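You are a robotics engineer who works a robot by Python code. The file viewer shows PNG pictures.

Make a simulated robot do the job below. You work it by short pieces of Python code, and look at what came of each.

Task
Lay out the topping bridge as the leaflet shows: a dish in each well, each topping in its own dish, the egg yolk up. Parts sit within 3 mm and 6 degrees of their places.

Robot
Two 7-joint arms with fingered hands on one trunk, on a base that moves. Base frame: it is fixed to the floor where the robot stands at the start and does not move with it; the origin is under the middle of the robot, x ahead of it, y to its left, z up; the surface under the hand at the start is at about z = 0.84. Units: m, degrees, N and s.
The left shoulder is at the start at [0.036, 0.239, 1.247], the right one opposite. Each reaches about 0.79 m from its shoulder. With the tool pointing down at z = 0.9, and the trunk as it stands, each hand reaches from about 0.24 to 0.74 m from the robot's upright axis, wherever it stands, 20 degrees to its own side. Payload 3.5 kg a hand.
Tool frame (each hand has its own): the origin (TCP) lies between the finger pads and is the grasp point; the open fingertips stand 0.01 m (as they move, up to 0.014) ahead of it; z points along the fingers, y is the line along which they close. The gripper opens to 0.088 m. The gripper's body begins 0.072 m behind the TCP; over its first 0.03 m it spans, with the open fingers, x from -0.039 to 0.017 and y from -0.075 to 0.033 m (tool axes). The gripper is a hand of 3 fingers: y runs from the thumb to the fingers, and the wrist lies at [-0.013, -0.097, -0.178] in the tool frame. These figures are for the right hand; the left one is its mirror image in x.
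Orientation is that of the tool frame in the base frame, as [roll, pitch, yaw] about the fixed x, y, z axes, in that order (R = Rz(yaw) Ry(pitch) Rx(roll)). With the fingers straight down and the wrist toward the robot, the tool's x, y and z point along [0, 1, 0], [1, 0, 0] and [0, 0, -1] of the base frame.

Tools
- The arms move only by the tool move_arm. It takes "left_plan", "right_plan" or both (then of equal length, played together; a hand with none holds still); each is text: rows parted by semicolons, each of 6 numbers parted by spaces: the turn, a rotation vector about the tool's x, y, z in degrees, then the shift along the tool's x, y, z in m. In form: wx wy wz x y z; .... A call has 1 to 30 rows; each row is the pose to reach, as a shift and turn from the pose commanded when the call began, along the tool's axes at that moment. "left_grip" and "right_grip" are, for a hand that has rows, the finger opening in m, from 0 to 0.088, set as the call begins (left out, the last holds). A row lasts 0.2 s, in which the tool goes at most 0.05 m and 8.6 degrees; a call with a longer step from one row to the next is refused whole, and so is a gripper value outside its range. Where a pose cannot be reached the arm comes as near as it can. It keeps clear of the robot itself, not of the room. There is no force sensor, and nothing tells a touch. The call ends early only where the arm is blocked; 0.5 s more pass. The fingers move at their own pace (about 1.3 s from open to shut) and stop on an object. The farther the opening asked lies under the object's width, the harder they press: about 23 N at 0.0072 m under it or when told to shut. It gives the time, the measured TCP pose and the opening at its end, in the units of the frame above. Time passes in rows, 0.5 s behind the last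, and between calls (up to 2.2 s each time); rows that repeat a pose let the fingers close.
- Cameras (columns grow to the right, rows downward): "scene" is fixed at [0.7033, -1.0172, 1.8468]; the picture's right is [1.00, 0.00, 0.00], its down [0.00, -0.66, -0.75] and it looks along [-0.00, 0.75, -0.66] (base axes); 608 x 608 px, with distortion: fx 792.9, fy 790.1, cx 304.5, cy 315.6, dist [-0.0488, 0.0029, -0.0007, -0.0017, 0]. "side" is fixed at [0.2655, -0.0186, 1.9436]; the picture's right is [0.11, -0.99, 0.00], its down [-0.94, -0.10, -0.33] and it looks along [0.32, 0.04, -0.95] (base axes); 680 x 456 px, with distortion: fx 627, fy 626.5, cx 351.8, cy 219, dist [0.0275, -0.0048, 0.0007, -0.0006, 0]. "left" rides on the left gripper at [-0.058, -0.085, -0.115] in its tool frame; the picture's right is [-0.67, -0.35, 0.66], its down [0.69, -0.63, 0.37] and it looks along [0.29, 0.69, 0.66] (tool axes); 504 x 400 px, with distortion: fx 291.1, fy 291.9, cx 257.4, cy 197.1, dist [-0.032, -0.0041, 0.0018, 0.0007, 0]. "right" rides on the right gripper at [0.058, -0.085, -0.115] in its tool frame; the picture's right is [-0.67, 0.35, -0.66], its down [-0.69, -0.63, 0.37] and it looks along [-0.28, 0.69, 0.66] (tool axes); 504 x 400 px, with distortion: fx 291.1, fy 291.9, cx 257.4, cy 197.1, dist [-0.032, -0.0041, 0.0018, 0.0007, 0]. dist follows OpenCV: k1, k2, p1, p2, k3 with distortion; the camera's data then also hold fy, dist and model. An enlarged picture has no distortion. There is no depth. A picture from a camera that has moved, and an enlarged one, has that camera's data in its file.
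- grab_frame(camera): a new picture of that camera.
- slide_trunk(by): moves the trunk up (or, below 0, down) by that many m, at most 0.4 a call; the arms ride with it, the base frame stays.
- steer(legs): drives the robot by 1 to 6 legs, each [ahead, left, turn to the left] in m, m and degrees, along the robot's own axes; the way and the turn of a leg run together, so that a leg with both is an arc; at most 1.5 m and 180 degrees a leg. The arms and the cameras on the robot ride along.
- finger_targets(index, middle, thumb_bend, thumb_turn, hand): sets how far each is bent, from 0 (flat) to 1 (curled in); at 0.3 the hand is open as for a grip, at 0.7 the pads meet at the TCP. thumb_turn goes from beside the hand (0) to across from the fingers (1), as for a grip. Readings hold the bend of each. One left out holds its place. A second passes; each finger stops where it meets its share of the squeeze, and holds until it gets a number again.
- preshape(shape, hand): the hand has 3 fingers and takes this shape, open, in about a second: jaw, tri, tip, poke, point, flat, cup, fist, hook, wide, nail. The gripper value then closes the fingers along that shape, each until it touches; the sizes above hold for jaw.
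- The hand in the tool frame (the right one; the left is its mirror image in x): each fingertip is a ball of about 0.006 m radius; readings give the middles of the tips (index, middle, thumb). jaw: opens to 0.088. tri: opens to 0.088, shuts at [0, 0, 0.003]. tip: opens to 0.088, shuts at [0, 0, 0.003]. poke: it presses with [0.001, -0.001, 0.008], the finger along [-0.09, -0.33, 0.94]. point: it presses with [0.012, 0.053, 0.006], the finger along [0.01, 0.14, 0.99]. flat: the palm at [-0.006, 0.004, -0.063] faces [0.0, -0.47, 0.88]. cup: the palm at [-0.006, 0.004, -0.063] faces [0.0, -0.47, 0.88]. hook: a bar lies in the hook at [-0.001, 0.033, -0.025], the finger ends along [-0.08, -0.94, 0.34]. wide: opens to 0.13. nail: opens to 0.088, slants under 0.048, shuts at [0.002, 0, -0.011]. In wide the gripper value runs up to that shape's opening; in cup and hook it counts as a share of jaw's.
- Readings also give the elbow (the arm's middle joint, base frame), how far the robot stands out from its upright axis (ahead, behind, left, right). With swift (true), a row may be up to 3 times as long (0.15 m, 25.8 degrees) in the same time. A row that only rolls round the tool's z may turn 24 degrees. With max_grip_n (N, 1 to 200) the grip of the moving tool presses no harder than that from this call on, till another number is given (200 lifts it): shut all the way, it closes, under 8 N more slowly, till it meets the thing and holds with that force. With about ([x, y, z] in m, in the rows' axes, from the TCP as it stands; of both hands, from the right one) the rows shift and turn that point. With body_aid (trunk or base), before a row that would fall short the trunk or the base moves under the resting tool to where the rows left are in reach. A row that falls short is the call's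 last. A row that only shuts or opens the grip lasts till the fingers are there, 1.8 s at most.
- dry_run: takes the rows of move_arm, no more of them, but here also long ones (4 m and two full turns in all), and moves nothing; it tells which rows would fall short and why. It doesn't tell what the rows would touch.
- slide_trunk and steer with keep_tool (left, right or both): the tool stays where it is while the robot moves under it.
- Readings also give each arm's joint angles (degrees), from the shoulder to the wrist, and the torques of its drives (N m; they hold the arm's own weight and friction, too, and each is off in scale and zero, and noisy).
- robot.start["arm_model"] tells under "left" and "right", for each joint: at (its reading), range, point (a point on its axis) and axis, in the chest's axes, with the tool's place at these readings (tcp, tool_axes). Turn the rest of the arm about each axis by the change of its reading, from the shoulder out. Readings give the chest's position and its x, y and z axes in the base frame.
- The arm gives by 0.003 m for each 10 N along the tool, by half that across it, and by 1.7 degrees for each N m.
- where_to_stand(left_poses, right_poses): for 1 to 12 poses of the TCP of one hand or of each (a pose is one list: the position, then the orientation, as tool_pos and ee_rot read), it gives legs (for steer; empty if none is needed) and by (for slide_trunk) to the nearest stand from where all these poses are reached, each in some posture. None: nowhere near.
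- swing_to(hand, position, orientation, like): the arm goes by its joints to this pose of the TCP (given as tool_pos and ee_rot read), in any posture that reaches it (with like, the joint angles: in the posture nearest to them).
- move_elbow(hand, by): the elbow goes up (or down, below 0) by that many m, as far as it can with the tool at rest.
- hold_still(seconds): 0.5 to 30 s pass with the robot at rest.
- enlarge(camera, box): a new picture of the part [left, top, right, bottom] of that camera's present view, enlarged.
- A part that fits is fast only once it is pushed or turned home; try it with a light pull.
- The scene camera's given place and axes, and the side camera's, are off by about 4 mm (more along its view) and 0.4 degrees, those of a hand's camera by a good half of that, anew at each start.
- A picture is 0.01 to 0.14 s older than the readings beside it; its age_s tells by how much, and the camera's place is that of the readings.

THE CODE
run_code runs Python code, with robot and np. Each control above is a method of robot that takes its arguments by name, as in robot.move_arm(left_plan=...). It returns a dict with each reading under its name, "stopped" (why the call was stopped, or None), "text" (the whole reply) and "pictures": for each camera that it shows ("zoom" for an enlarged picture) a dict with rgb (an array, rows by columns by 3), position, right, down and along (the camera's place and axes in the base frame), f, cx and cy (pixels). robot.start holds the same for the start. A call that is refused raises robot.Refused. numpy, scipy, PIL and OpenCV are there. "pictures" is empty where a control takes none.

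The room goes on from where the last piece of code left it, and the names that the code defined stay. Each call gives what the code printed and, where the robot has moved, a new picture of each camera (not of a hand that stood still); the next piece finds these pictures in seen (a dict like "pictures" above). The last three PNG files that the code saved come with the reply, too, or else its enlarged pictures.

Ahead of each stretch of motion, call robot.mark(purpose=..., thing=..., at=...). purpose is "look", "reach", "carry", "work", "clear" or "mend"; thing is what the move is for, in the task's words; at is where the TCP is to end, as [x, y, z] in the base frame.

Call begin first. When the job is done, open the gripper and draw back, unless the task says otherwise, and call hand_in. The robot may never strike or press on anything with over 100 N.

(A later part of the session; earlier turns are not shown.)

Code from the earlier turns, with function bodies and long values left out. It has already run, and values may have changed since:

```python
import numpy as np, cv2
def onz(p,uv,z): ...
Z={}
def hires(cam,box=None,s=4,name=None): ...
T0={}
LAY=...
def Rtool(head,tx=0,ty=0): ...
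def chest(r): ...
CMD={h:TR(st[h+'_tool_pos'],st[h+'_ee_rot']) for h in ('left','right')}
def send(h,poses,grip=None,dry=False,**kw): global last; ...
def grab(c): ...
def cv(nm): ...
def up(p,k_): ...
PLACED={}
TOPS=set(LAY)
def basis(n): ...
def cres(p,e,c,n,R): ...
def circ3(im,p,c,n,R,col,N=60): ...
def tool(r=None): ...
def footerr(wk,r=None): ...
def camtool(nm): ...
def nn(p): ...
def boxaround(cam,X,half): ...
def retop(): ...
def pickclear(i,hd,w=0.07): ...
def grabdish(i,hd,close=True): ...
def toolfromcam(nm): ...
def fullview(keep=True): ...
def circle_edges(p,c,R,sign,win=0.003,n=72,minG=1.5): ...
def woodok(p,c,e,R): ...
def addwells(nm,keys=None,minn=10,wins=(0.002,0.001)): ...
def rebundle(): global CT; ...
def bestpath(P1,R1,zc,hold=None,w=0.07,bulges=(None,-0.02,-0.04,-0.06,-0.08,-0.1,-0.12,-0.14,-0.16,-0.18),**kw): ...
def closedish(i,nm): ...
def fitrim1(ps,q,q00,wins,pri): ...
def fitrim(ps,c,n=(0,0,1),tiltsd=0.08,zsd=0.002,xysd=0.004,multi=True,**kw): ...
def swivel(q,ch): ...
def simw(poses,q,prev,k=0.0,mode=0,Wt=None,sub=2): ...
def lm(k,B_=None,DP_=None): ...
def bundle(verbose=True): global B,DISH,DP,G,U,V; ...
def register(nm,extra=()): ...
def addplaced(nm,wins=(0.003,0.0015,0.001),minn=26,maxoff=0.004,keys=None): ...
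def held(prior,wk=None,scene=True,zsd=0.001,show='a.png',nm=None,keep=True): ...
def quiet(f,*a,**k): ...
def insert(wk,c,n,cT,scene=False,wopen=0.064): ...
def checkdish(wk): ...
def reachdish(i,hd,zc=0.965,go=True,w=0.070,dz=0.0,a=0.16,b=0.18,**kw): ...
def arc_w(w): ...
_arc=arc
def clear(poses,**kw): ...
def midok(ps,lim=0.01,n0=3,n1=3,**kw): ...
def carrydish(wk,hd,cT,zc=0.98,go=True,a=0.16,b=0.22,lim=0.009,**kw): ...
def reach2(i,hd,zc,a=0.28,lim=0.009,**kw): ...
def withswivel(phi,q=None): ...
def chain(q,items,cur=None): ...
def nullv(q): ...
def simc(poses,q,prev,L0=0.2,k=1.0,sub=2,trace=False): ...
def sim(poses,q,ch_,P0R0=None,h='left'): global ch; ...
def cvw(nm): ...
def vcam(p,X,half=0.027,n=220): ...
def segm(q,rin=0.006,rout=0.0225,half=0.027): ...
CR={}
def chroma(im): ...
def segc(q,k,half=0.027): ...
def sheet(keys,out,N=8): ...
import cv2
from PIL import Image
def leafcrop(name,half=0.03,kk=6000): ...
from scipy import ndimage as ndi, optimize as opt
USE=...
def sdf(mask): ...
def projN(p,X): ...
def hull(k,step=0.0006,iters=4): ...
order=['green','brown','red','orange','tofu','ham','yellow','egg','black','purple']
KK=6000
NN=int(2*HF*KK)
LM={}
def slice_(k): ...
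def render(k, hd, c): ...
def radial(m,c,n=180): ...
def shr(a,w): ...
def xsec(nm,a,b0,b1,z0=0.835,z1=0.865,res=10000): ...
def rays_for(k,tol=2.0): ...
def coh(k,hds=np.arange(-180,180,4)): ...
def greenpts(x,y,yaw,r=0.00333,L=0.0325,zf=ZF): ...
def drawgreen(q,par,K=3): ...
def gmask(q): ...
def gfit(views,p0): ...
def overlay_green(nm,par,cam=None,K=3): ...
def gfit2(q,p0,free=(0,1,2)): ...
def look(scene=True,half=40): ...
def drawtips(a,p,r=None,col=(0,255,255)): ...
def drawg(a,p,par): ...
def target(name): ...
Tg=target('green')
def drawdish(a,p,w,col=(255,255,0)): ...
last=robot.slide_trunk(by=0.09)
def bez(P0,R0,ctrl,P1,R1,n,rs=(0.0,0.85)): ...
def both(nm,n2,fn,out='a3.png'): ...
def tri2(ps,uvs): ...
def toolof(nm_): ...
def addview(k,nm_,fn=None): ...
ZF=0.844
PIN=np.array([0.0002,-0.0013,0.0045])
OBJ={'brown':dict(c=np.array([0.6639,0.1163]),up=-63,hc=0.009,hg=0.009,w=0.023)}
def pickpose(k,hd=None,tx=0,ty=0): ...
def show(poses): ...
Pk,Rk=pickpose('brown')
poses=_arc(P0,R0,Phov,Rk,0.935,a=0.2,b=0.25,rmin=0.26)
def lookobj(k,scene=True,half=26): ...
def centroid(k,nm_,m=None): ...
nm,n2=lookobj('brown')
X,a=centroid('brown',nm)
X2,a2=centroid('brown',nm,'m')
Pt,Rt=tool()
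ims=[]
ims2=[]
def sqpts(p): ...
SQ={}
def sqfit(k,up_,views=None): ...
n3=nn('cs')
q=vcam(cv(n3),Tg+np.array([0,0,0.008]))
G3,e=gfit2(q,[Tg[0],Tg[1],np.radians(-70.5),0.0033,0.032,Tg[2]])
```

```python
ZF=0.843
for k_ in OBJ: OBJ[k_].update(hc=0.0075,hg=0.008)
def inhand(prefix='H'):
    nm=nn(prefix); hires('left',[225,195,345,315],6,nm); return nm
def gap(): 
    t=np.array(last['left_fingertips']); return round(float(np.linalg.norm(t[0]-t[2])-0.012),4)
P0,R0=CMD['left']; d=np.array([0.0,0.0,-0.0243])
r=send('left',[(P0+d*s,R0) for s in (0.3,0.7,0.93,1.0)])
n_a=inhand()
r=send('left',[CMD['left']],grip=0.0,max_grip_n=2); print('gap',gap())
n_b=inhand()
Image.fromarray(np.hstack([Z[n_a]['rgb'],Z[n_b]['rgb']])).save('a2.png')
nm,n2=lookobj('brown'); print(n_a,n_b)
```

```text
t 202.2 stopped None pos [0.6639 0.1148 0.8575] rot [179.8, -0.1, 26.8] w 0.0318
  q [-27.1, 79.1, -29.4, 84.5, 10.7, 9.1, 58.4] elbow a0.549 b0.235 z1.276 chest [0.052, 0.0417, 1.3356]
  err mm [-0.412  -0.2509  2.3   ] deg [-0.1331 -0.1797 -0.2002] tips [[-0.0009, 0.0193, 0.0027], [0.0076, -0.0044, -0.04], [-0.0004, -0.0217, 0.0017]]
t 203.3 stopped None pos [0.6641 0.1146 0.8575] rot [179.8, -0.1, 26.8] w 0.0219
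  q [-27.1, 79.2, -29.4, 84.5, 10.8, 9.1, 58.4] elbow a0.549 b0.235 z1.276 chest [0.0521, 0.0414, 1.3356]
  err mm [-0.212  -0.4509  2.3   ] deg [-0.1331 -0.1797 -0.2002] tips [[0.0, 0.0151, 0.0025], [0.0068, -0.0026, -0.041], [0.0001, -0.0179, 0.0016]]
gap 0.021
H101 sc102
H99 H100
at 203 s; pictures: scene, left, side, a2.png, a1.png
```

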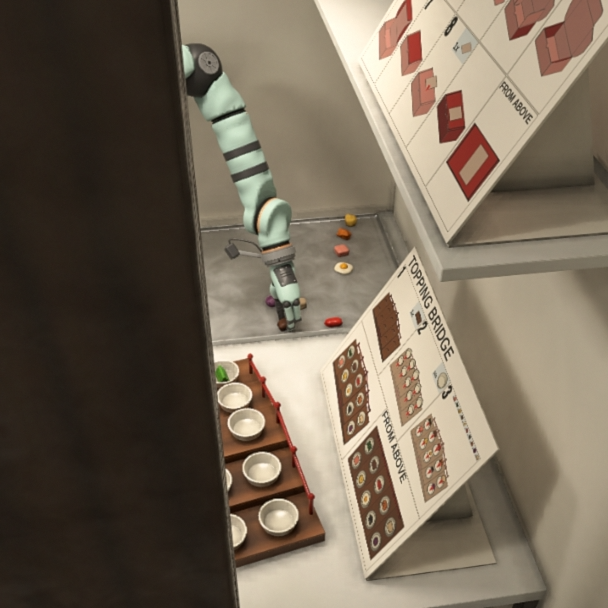

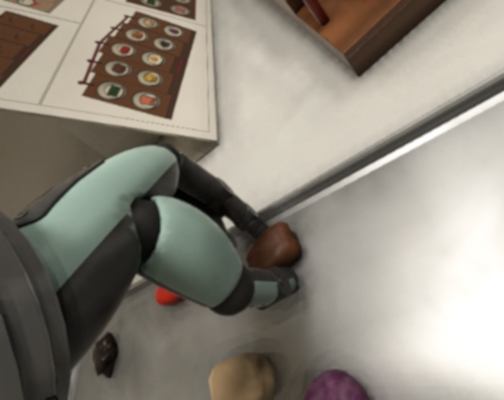

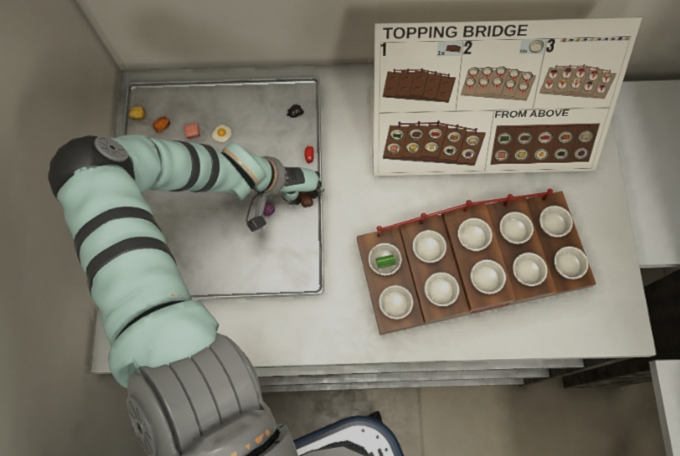

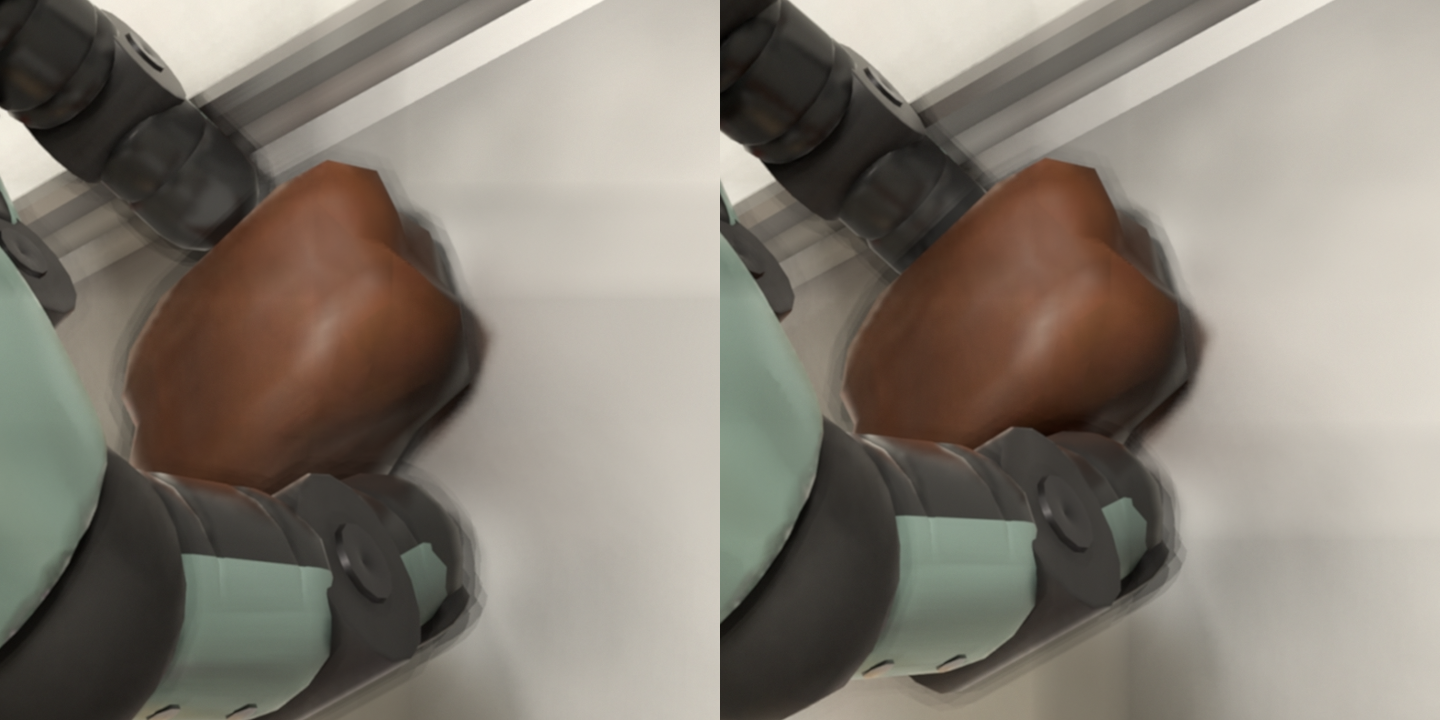

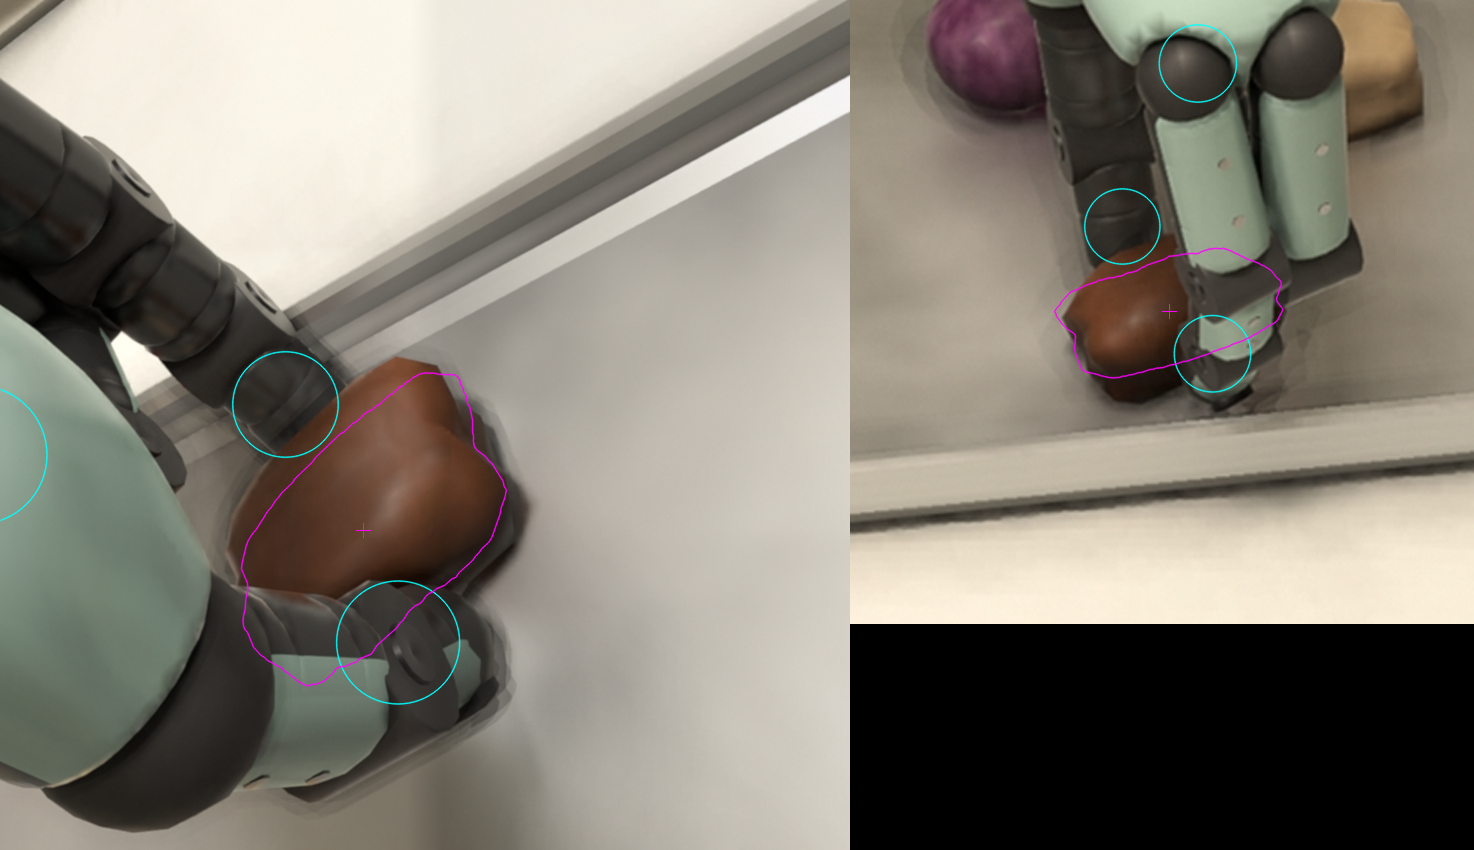

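```python
def carry(k,INH,hd=19.5,zc=0.96,tx=0,ty=0,up_=0.022,wmin=None,go=True,**kw):
    global last
    Tg=target(k); Rp=Rtool(hd,tx,ty); Ph=Tg-Rp@INH+np.array([0,0,up_]); P0,R0=CMD['left']
    pre=[(P0+np.array([0,0,z]),R0) for z in (0.004,0.012)]
    a=dict(a=0.15,b=0.22,rmin=0.26); a.update(kw)
    poses=_arc(pre[-1][0],R0,Ph,Rp,zc,**a); TOPS.discard(k); q0=np.array(last['left_joint angles'])
    print(len(poses),clear(pre+poses,w=0.024,q=q0)); print(sim(pre+poses,q0,chest(last),CMD['left'])[1])
    if not go: return pre,poses
    robot.mark(purpose='carry',thing=k+' topping',at=[float(x) for x in Ph-np.array([0,0,up_-0.005])])
    g0=gap()
    if wmin:
        send('left',pre); print('gap',g0,gap())
        if gap()<wmin: print('SLIP'); return None
        send('left',poses)
    else: send('left',pre+poses)
    print('gap',gap()); return poses
INH=np.array([0.0002,-0.0013,0.0145])
carry('brown',INH,wmin=0.018)
n_c=inhand()
Image.fromarray(np.hstack([Z[n_b]['rgb'],Z[n_c]['rgb']])).save('a2.png')
def lookput(k,INH,hc,up_,half=28):
    nm=nn('H'); hires('left',[200,150,370,320],5,nm); n2=nn('sc'); P,R=tool()
    hires('scene',boxaround('scene',P+np.array([0,0,-0.012]),half),6,n2)
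    C=P+R@INH+np.array([0,0,hc])
    def fn(a,p):
        aa=np.radians(up_); u=np.array([np.cos(aa),np.sin(aa),0]); rr=np.array([np.sin(aa),-np.cos(aa),0])
        cs,_=cv2.findContours(LM[k]['m'],cv2.RETR_EXTERNAL,cv2.CHAIN_APPROX_NONE); cc=(max(cs,key=len)[::3,0]-np.array(LM[k]['c']))/KK
        X=C+np.outer(cc[:,0],rr)-np.outer(cc[:,1],u); cv2.polylines(a,[np.round(projN(p,X)*8).astype(np.int32)],True,(255,0,255),1,cv2.LINE_AA,3)
        uv=projN(p,C[None])[0]; cv2.drawMarker(a,tuple(np.round(uv).astype(int)),(255,0,255),cv2.MARKER_CROSS,14,1); return drawdish(a,p,LAY[k])
    both(nm,n2,fn,'a1.png'); print(nm,n2,'bottom-target mm',np.round((P+R@INH-target(k))*1000,1)); return nm,n2
nm,n2=lookput('brown',INH,0.0075,19.5)
```

```text
17 [('table', 0.0062, 0.0), ('W11', 0.0114, 18.0), ('post', 0.0116, 18.0), ('rail', 0.0147, 18.0), ('purple', 0.0248, 0.0), ('tofu', 0.0259, 0.0), ('bridge', 0.0294, 18.0), ('W10', 0.0297, 18.0)]
q 6 34 -18 103 46 -131 146 | E a0.47 b0.08 z1.09 | zmin 1.086 bmax 0.257 err 0.0000 margin 20(j1) rows 19
t 204.1 stopped None pos [0.6636 0.1153 0.8677] rot [179.8, -0.1, 26.8] w 0.0218
  q [-29.3, 80.9, -27.4, 86.7, 11.8, 8.4, 58.7] elbow a0.550 b0.237 z1.288 chest [0.052, 0.0415, 1.3356]
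  err mm [-0.712   0.2491  0.5   ] deg [-0.1331 -0.1797 -0.2002] tips [[0.0, 0.0151, 0.0025], [0.0065, -0.004, -0.0424], [0.0001, -0.0179, 0.0016]]
gap 0.021 0.021
t 208.0 stopped None pos [ 0.5849 -0.1157  0.9181] rot [-180.0, 0.2, 109.4] w 0.0201
  q [5.7, 35.1, -18.2, 104.6, 46.4, -131.6, 147.0] elbow a0.468 b0.086 z1.088 chest [0.0522, 0.0387, 1.3361]
  err mm [-0.8898 -0.4153  0.6533] deg [-0.1886 -0.0666 -0.1   ] tips [[0.0, 0.0151, 0.0025], [0.0074, -0.0027, -0.0439], [0.0007, -0.0169, 0.0019]]
gap 0.02
H104 sc105 bottom-target mm [-0.9 -0.5 22.7]
at 208 s; pictures: scene, left, side, a2.png, a1.png
```

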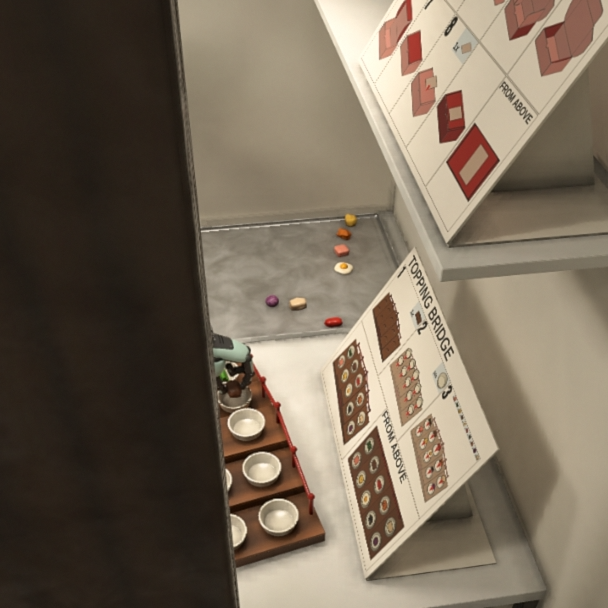

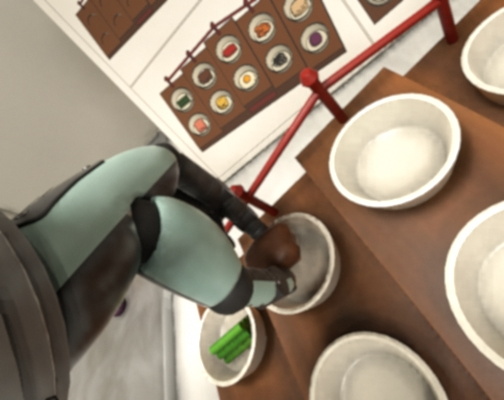

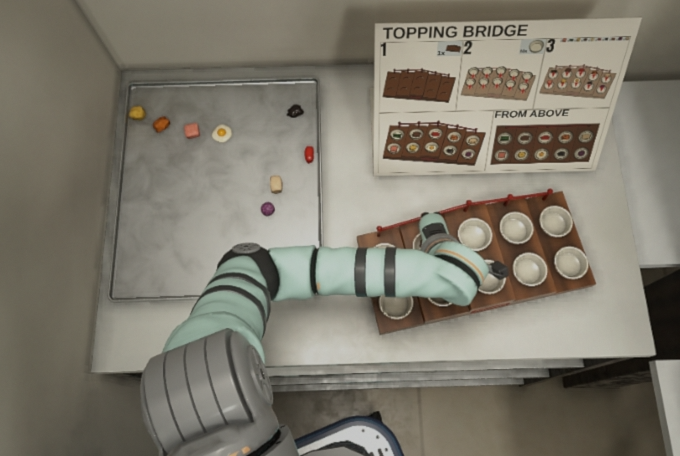

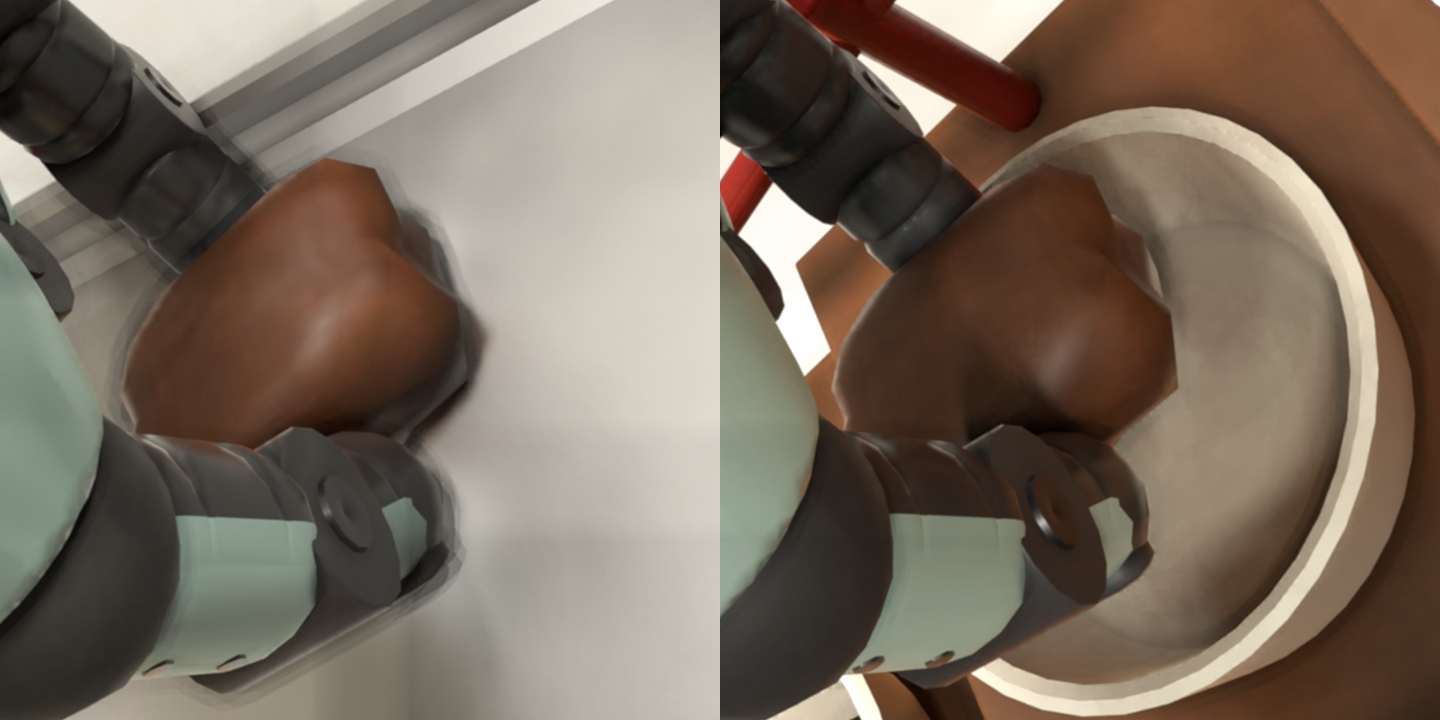

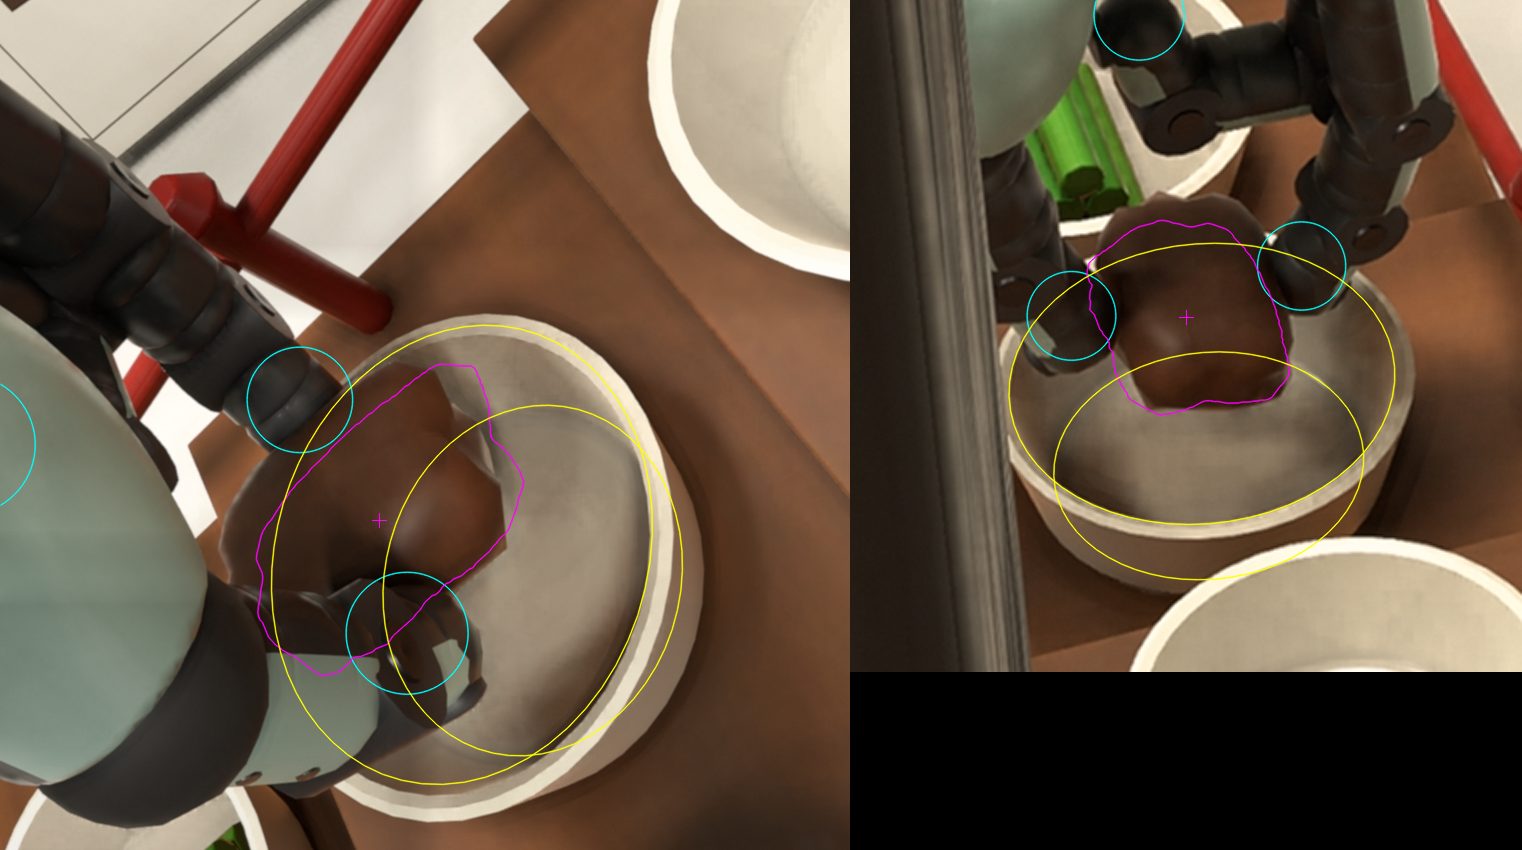

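```python
def put(k,d,w):
    P0,R0=CMD['left']; d=np.array(d)
    send('left',[(P0+np.r_[d[:2]*min(1,s*1.6),d[2]*s],R0) for s in (0.35,0.75,0.95,1.0)])
    nm0=nn('H'); hires('left',[215,185,355,325],5,nm0)
    robot.mark(purpose='clear',thing=k+' topping',at=[float(x) for x in CMD['left'][0]+np.array([0,0,0.04])])
    send('left',[CMD['left']],grip=w); print('gap',gap())
    nm=nn('H'); hires('left',[215,185,355,325],5,nm)
    Image.fromarray(np.hstack([Z[nm0]['rgb'],Z[nm]['rgb']])).save('a1.png')
    P,R=tool(); n2=nn('sc'); hires('scene',boxaround('scene',P-np.array([0,0,0.008]),25),6,n2); Image.fromarray(up(Z[n2],2)['rgb']).save('a2.png'); print(nm0,nm,n2); return nm0,nm,n2
n0,nm,n2=put('brown',[0.0011,-0.0008,-0.0162],0.0265)
```

```text
t 209.0 stopped None pos [ 0.5869 -0.1164  0.9029] rot [-180.0, 0.3, 109.4] w 0.0196
  q [6.3, 36.4, -21.0, 101.7, 44.9, -127.0, 147.0] elbow a0.475 b0.086 z1.093 chest [0.052, 0.0385, 1.3363]
  err mm [ 0.0102 -0.3153  1.6533] deg [-0.2829 -0.0999 -0.1   ] tips [[0.0, 0.0151, 0.0025], [0.0074, -0.0027, -0.0439], [0.0006, -0.0172, 0.0028]]
t 210.5 stopped None pos [ 0.5868 -0.1165  0.9031] rot [-180.0, 0.3, 109.4] w 0.0272
  q [6.3, 36.4, -21.0, 101.8, 44.9, -127.1, 147.0] elbow a0.475 b0.086 z1.093 chest [0.052, 0.0384, 1.3363]
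  err mm [-0.0898 -0.4153  1.8533] deg [-0.2829 -0.0999 -0.1   ] tips [[0.0006, 0.0182, 0.0034], [0.0078, -0.0031, -0.0416], [0.0005, -0.02, 0.0018]]
gap 0.0262
H106 H107 sc108
at 211 s; pictures: scene, left, side, a1.png, a2.png
```

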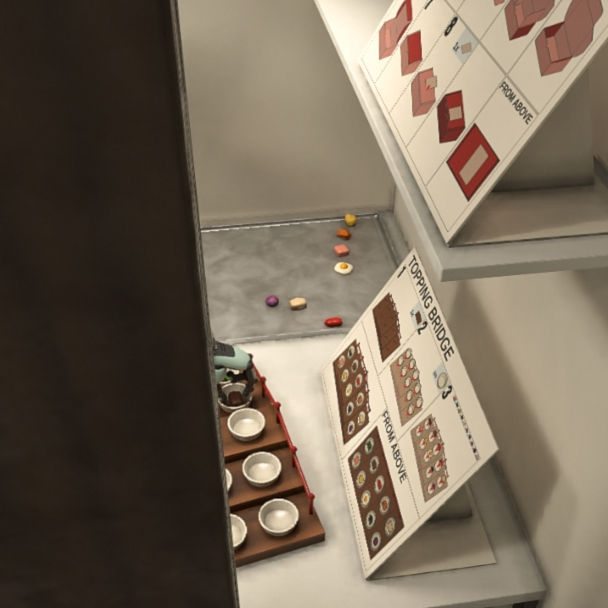

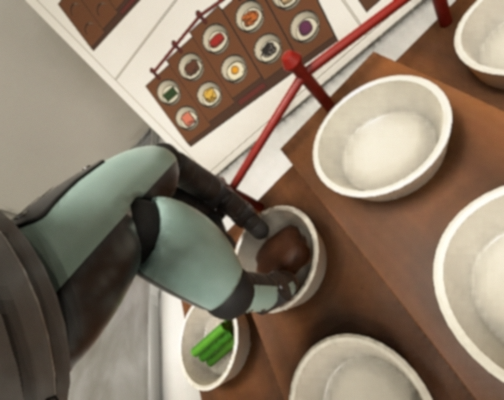

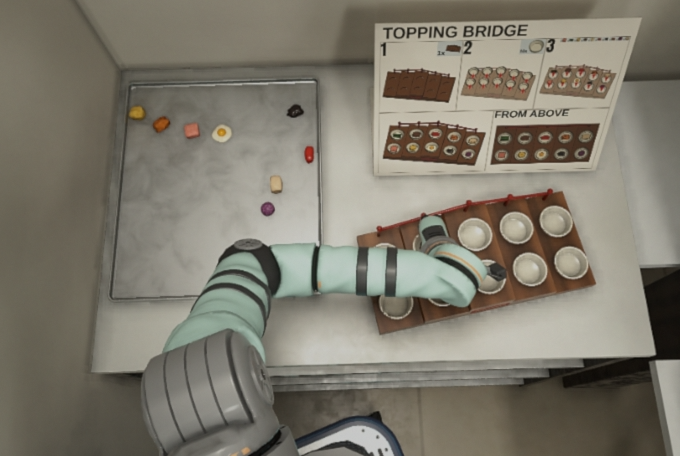

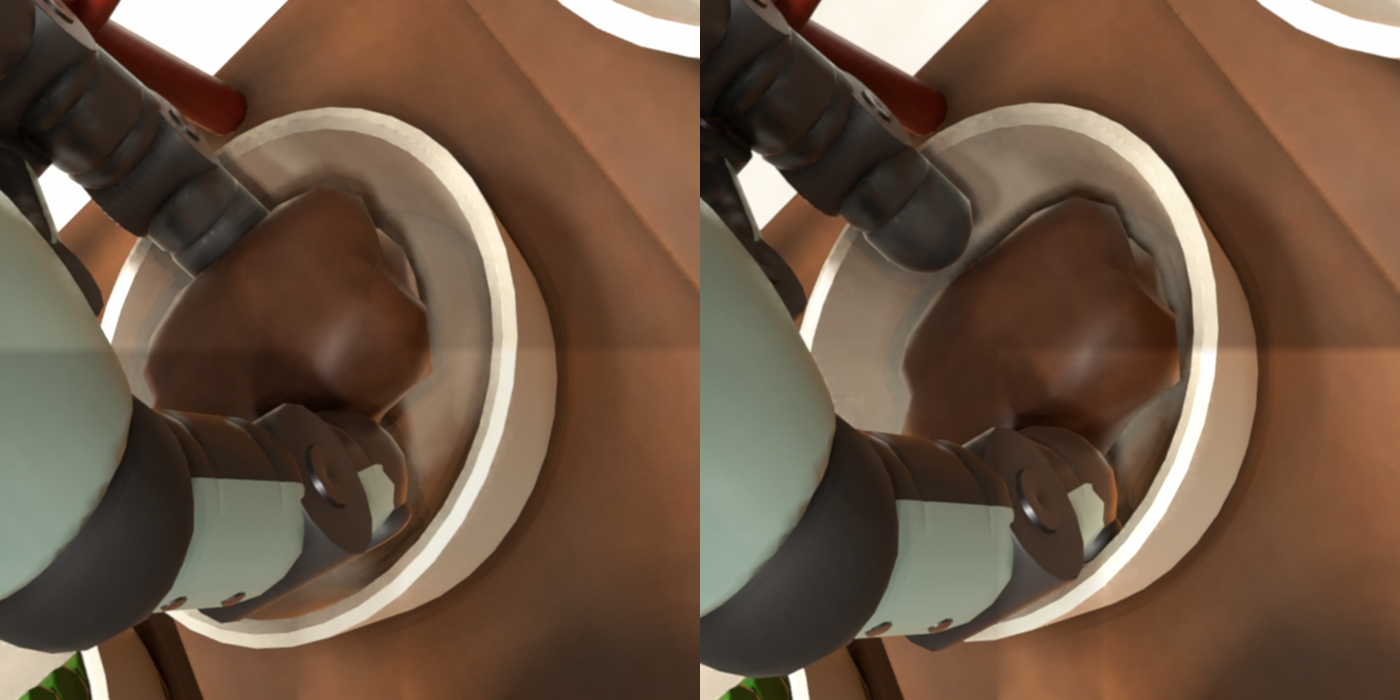

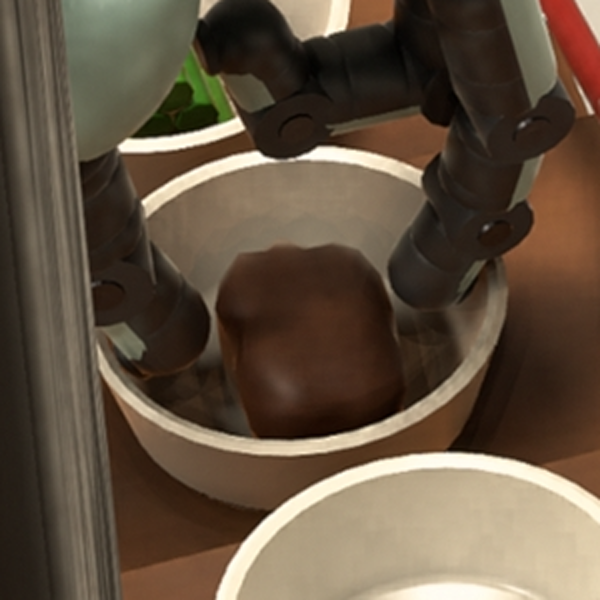

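```python
OBJ['tofu']=dict(c=np.array([0.6867,0.1750]),up=104,hc=0.0075,hg=0.008,w=0.0224)
P0,R0=CMD['left']; q0=np.array(last['left_joint angles'])
Pk,Rk=pickpose('tofu'); Phov=Pk+np.array([0,0,0.022+0.09])
poses=_arc(P0,R0,Phov,Rk,0.968,a=0.2,b=0.1,rmin=0.26); show(poses)
print(clear(poses,w=0.03,q=q0)); q1,t_=sim(poses,q0,chest(last),CMD['left']); print(t_)
CH0=(np.array([0.0576,0.0272,1.2444]),np.array([[0.4795,0.8772,0.0243],[-0.876,0.4802,-0.0449],[-0.0511,0.0003,0.9987]]))
q2,t_=sim([(Phov-np.array([0,0,0.09]),Rk),(Pk,Rk)],q1,CH0,(Phov-np.array([0,0,0.09]),Rk)); print(t_)
p3_=_arc(Pk,Rk,target('tofu')+np.array([0,0,0.038]),Rtool(19.5),0.985,a=0.2,b=0.25,rmin=0.36)
print(sim(p3_,q2,CH0,(Pk,Rk))[1]); print(clear(p3_,w=0.023))
```

```text
[ 0.5869 -0.1161  0.9075] 19.5
[ 0.5869 -0.1161  0.9212] 19.5
[ 0.5877 -0.1138  0.9421] 20.2
[ 0.5943 -0.0947  0.9605] 25.7
[ 0.6018 -0.0727  0.9674] 32.2
[ 0.6092 -0.0511  0.968 ] 38.8
[ 0.6165 -0.0299  0.968 ] 45.4
[ 0.6239 -0.0089  0.968 ] 51.9
[0.6314 0.0122 0.968 ] 58.5
[0.639  0.0335 0.968 ] 65.0
[0.6469 0.0552 0.9679] 71.6
[0.6549 0.0776 0.9679] 78.1
[0.663  0.1009 0.9678] 84.7
[0.6711 0.1252 0.9677] 91.2
[0.6792 0.1507 0.9676] 97.8
[0.6843 0.1681 0.9675] 102.0
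[0.6866 0.1763 0.9675] 104.0
[('W11', 0.0015, 0.0), ('rail', 0.0062, 0.0), ('post', 0.0074, 0.3), ('bridge', 0.0195, 0.0), ('W10', 0.0238, 0.0)]
q 13 18 58 89 30 -161 163 | E a0.43 b0.04 z1.07 | zmin 1.048 bmax 0.086 err 0.0035 margin 2(j6) rows 17
q 11 18 58 88 31 -157 162 | E a0.43 b0.04 z0.97 | zmin 0.971 bmax 0.044 err 0.0009 margin 2(j6) rows 2
q 50 15 -1 49 17 -113 120 | E a0.43 b-0.16 z1.07 | zmin 0.971 bmax 0.042 err 0.0024 margin 2(j6) rows 22
[('tofu', -0.007, 0.0), ('table', 0.0092, 0.0), ('W41', 0.0129, 21.0), ('purple', 0.0132, 0.0), ('post', 0.0134, 21.0), ('rail', 0.0139, 21.0), ('W40', 0.0296, 21.0), ('bridge', 0.0298, 21.0)]
at 211 s; pictures: none, as the robot has not moved
```

```python
print(send('left',poses,dry=True))
for ty in (-15,-8,0,8,15):
    Pk,Rk=pickpose('tofu',ty=ty); Phov=Pk+np.array([0,0,0.022+0.09])
    ps=_arc(P0,R0,Phov,Rk,0.968,a=0.2,b=0.1,rmin=0.26); q1,t1=sim(ps,q0,chest(last),CMD['left'])
    q2,t2=sim([(Phov-np.array([0,0,0.09]),Rk),(Pk,Rk)],q1,CH0,(Phov-np.array([0,0,0.09]),Rk))
    p3_=_arc(Pk,Rk,target('tofu')+np.array([0,0,0.038]),Rtool(19.5,0,ty),0.985,a=0.2,b=0.25,rmin=0.36)
    print(ty,t1,'\n   ',t2,'\n   ',sim(p3_,q2,CH0,(Pk,Rk))[1])
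```

```text
every row is in reach
left fingertips at the last pose, as now bent (base frame): [[0.682, 0.194, 0.965], [0.68, 0.172, 1.01], [0.69, 0.157, 0.966]]
-15 q 3 15 48 98 28 -150 170 | E a0.40 b0.08 z1.05 | zmin 1.050 bmax 0.109 err 0.0004 margin 2(j7) rows 18 
    q 1 15 47 98 28 -146 170 | E a0.40 b0.09 z0.96 | zmin 0.959 bmax 0.088 err 0.0002 margin 2(j7) rows 2 
    q 40 23 -13 67 27 -108 132 | E a0.46 b-0.11 z1.05 | zmin 0.959 bmax 0.087 err 0.0019 margin 2(j6) rows 22
-8 q 6 17 52 94 33 -158 170 | E a0.42 b0.07 z1.06 | zmin 1.049 bmax 0.096 err 0.0018 margin 2(j6) rows 18 
    q 5 17 50 93 34 -154 170 | E a0.42 b0.07 z0.96 | zmin 0.964 bmax 0.075 err 0.0001 margin 2(j7) rows 2 
    q 44 19 -7 60 23 -111 126 | E a0.44 b-0.13 z1.05 | zmin 0.964 bmax 0.073 err 0.0027 margin 2(j6) rows 22
0 q 13 18 58 89 30 -161 163 | E a0.43 b0.04 z1.07 | zmin 1.048 bmax 0.086 err 0.0035 margin 2(j6) rows 17 
    q 11 18 58 88 31 -157 162 | E a0.43 b0.04 z0.97 | zmin 0.971 bmax 0.044 err 0.0009 margin 2(j6) rows 2 
    q 50 15 -1 49 17 -113 120 | E a0.43 b-0.16 z1.07 | zmin 0.971 bmax 0.042 err 0.0024 margin 2(j6) rows 22
8 q 19 19 65 82 23 -161 154 | E a0.45 b0.01 z1.08 | zmin 1.048 bmax 0.082 err 0.0047 margin 2(j6) rows 18 
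    q 18 19 65 81 24 -157 153 | E a0.45 b0.02 z0.98 | zmin 0.983 bmax 0.016 err 0.0010 margin 2(j6) rows 2 
    q 59 13 3 33 10 -111 115 | E a0.42 b-0.19 z1.11 | zmin 0.984 bmax 0.014 err 0.0020 margin 2(j6) rows 22
15 q 24 22 70 75 17 -161 149 | E a0.47 b-0.00 z1.10 | zmin 1.049 bmax 0.081 err 0.0057 margin 2(j6) rows 18 
    q 23 22 70 74 18 -158 148 | E a0.46 b-0.00 z1.00 | zmin 0.997 bmax -0.001 err 0.0010 margin 2(j6) rows 2 
    q 73 15 1 4 6 -98 113 | E a0.41 b-0.23 z1.19 | zmin 0.998 bmax -0.002 err 0.0098 margin 2(j4) rows 22
at 211 s; pictures: scene, side
```

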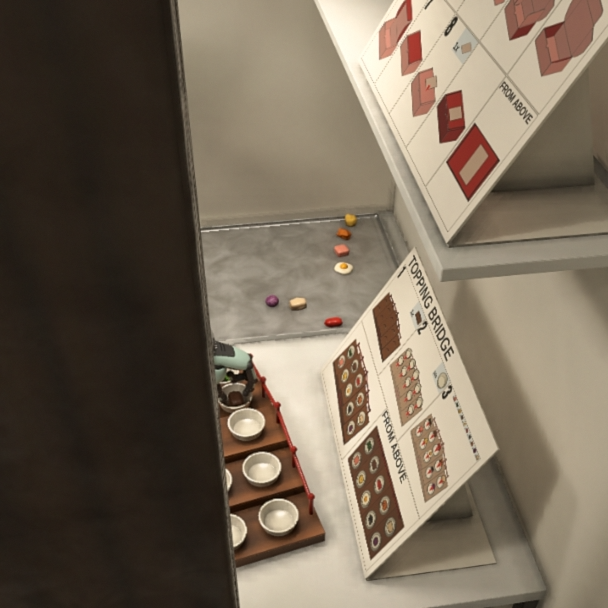

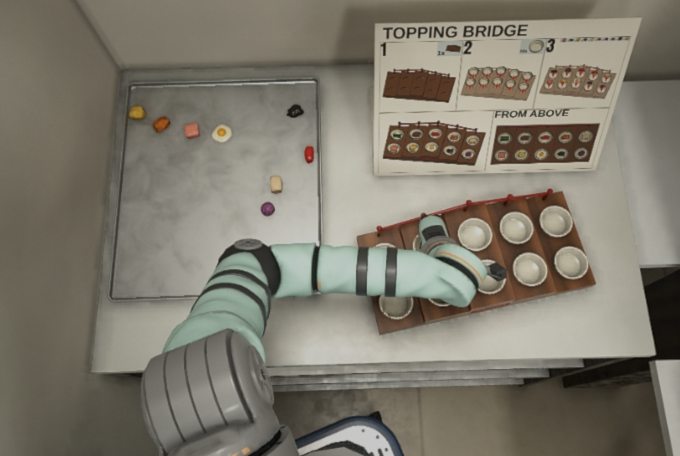

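```python
Pk,Rk=pickpose('tofu')
robot.mark(purpose='reach',thing='tofu topping',at=[float(x) for x in Pk])
r=send('left',poses)
nm=nn('H'); hires('left',[130,0,504,400],3,nm); print(nm); Image.fromarray(Z[nm]['rgb']).save('a1.png')
def checktop(k,show=True):
    Tg=target(k); n3=nn('cs'); hires('side',boxaround('side',Tg,22),6,n3)
    p=cv(n3); C=Tg+np.array([0,0,OBJ[k]['hc']]); yy,xx=np.mgrid[:NN,:NN]; rr=(xx-LM[k]['c'][0])/KK; uu=-(yy-LM[k]['c'][1])/KK; aa=np.radians(19.5)
    X=C+uu[...,None]*np.array([np.cos(aa),np.sin(aa),0])+rr[...,None]*np.array([np.sin(aa),-np.cos(aa),0])
    uv=projN(p,X.reshape(-1,3)).reshape(NN,NN,2).astype(np.float32); im=cv2.remap(p['rgb'],uv[...,0],uv[...,1],cv2.INTER_CUBIC)
    CHK[k]=im.copy(); cs,_=cv2.findContours(LM[k]['m'],cv2.RETR_EXTERNAL,cv2.CHAIN_APPROX_NONE); im2=im.copy(); cv2.drawContours(im2,cs,-1,(0,255,255),1)
    out=np.hstack([leafcrop(k),im,im2]); 
    if show: Image.fromarray(cv2.resize(out,None,fx=1.5,fy=1.5,interpolation=cv2.INTER_CUBIC)).save('a2.png')
    return out
CHK={}
_=checktop('brown')
```

```text
t 214.3 stopped None pos [0.6861 0.1766 0.9683] rot [-179.9, -0.2, -166.1] w 0.0287
  q [20.4, 14.2, 68.2, 90.0, 5.0, -144.9, 141.2] elbow a0.422 b-0.000 z1.071 chest [0.0525, 0.0387, 1.3361]
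  err mm [-0.4796  0.2902  0.8   ] deg [-0.1453  0.17   -0.0998] tips [[0.0001, 0.0186, 0.0031], [0.0066, -0.0042, -0.0396], [0.0, -0.0202, 0.0023]]
H109
at 214 s; pictures: scene, left, side, a1.png, a2.png
```

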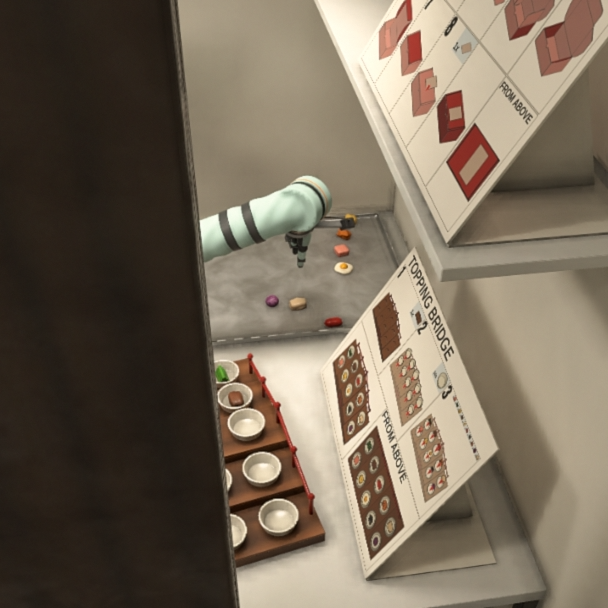

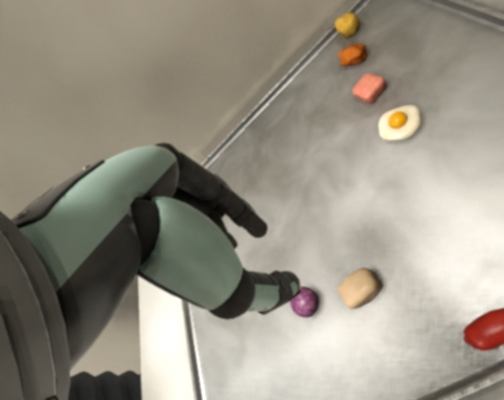

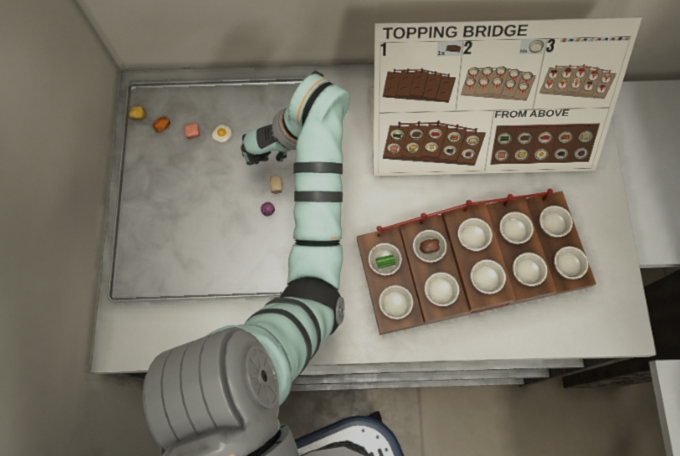

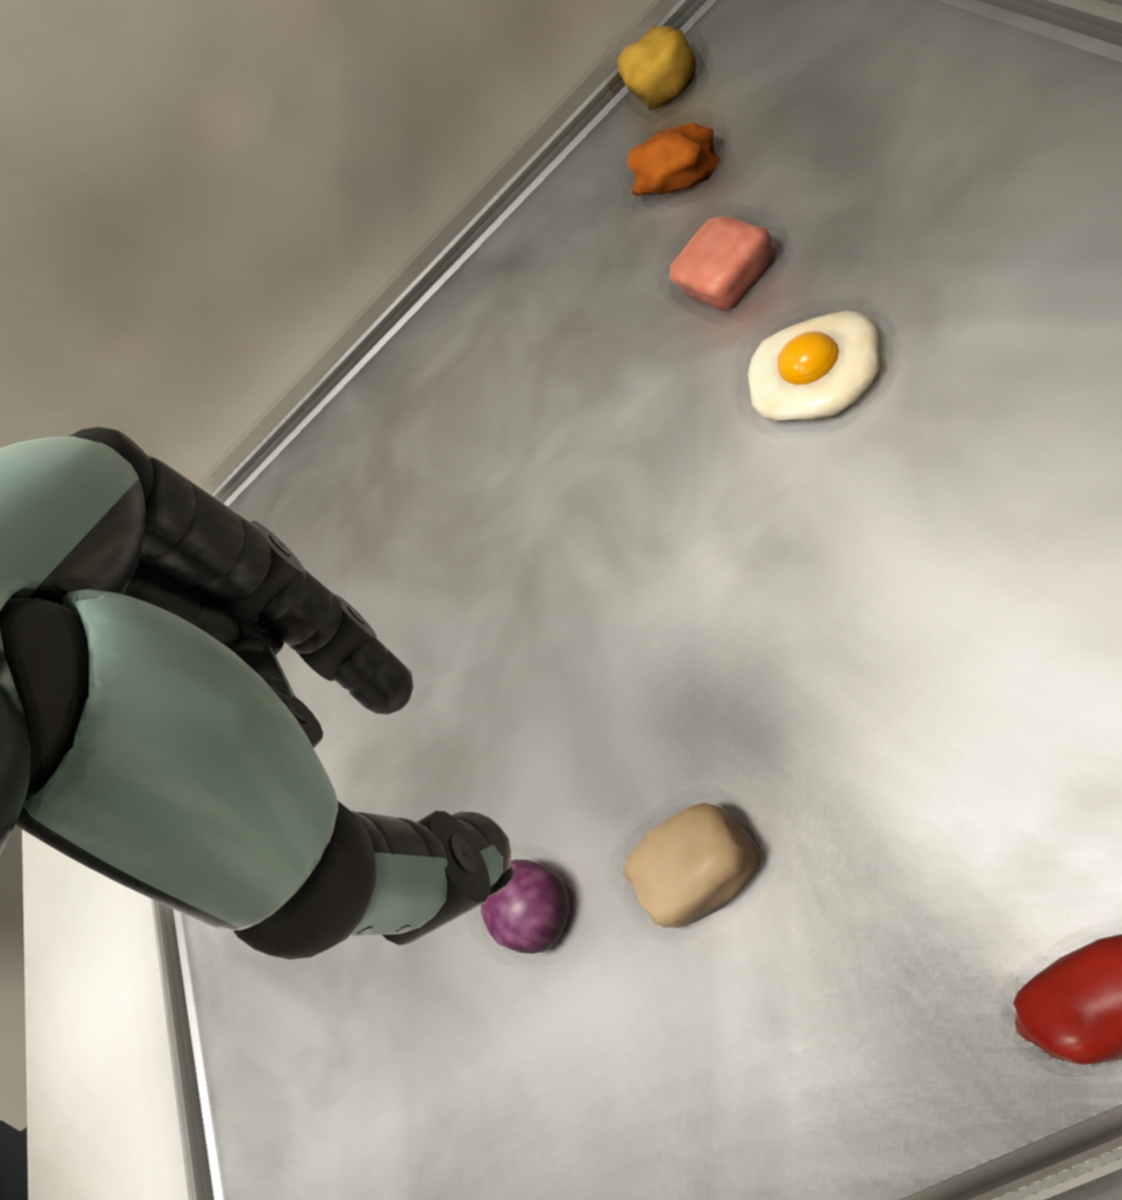

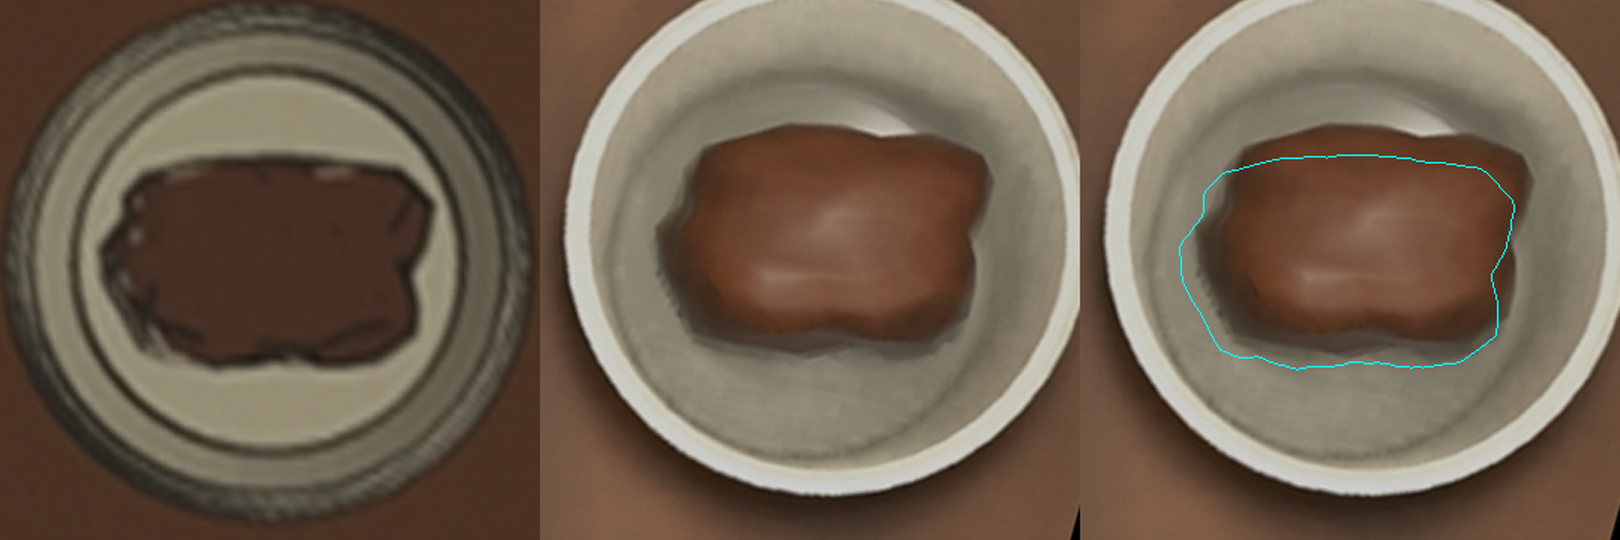

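```python
print('before',PLACED[(1,1)]); checkdish((1,1)); print(PLACED[(1,1)])
def measure(k,thr=None):
    Tg=target(k); C=Tg+np.array([0,0,OBJ[k]['hc']]); n3=nn('cs'); hires('side',boxaround('side',C,22),6,n3); n4=nn('sc'); hires('scene',boxaround('scene',C,22),6,n4)
    qs=[vcam(cv(n),C,half=0.032,n=320) for n in (n3,n4)]; return qs,C
qs,C=measure('brown')
def drawsq(a,q,par):
    uv=projN(q,sqpts(par)); h=cv2.convexHull(np.round(uv*8).astype(np.int32)); cv2.polylines(a,[h],True,(0,255,255),1,cv2.LINE_AA,3); return a
par=SQ['brown'].copy(); par[:3]=C; par[3]+=np.radians(19.5+63)
out=[]
for q in qs:
    q=up(q,2); a=drawdish(drawsq(q['rgb'].copy(),q,par),q,(1,1)); out.append(a)
out2=[]
for v in ['sideT2','scT2']:
    q=up(vcam(cv(v),SQ['brown'][:3],half=0.032,n=320),2); out2.append(drawsq(q['rgb'].copy(),q,SQ['brown']))
Image.fromarray(np.vstack([np.hstack(out),np.hstack(out2)])).save('a1.png')
```

```text
before [ 0.5849 -0.1151  0.8974]
dish (1, 1) side: off mm [1.4398 0.4035] R 0.02896 72
[ 0.5855 -0.1156  0.8974]
at 214 s; pictures: a1.png
```

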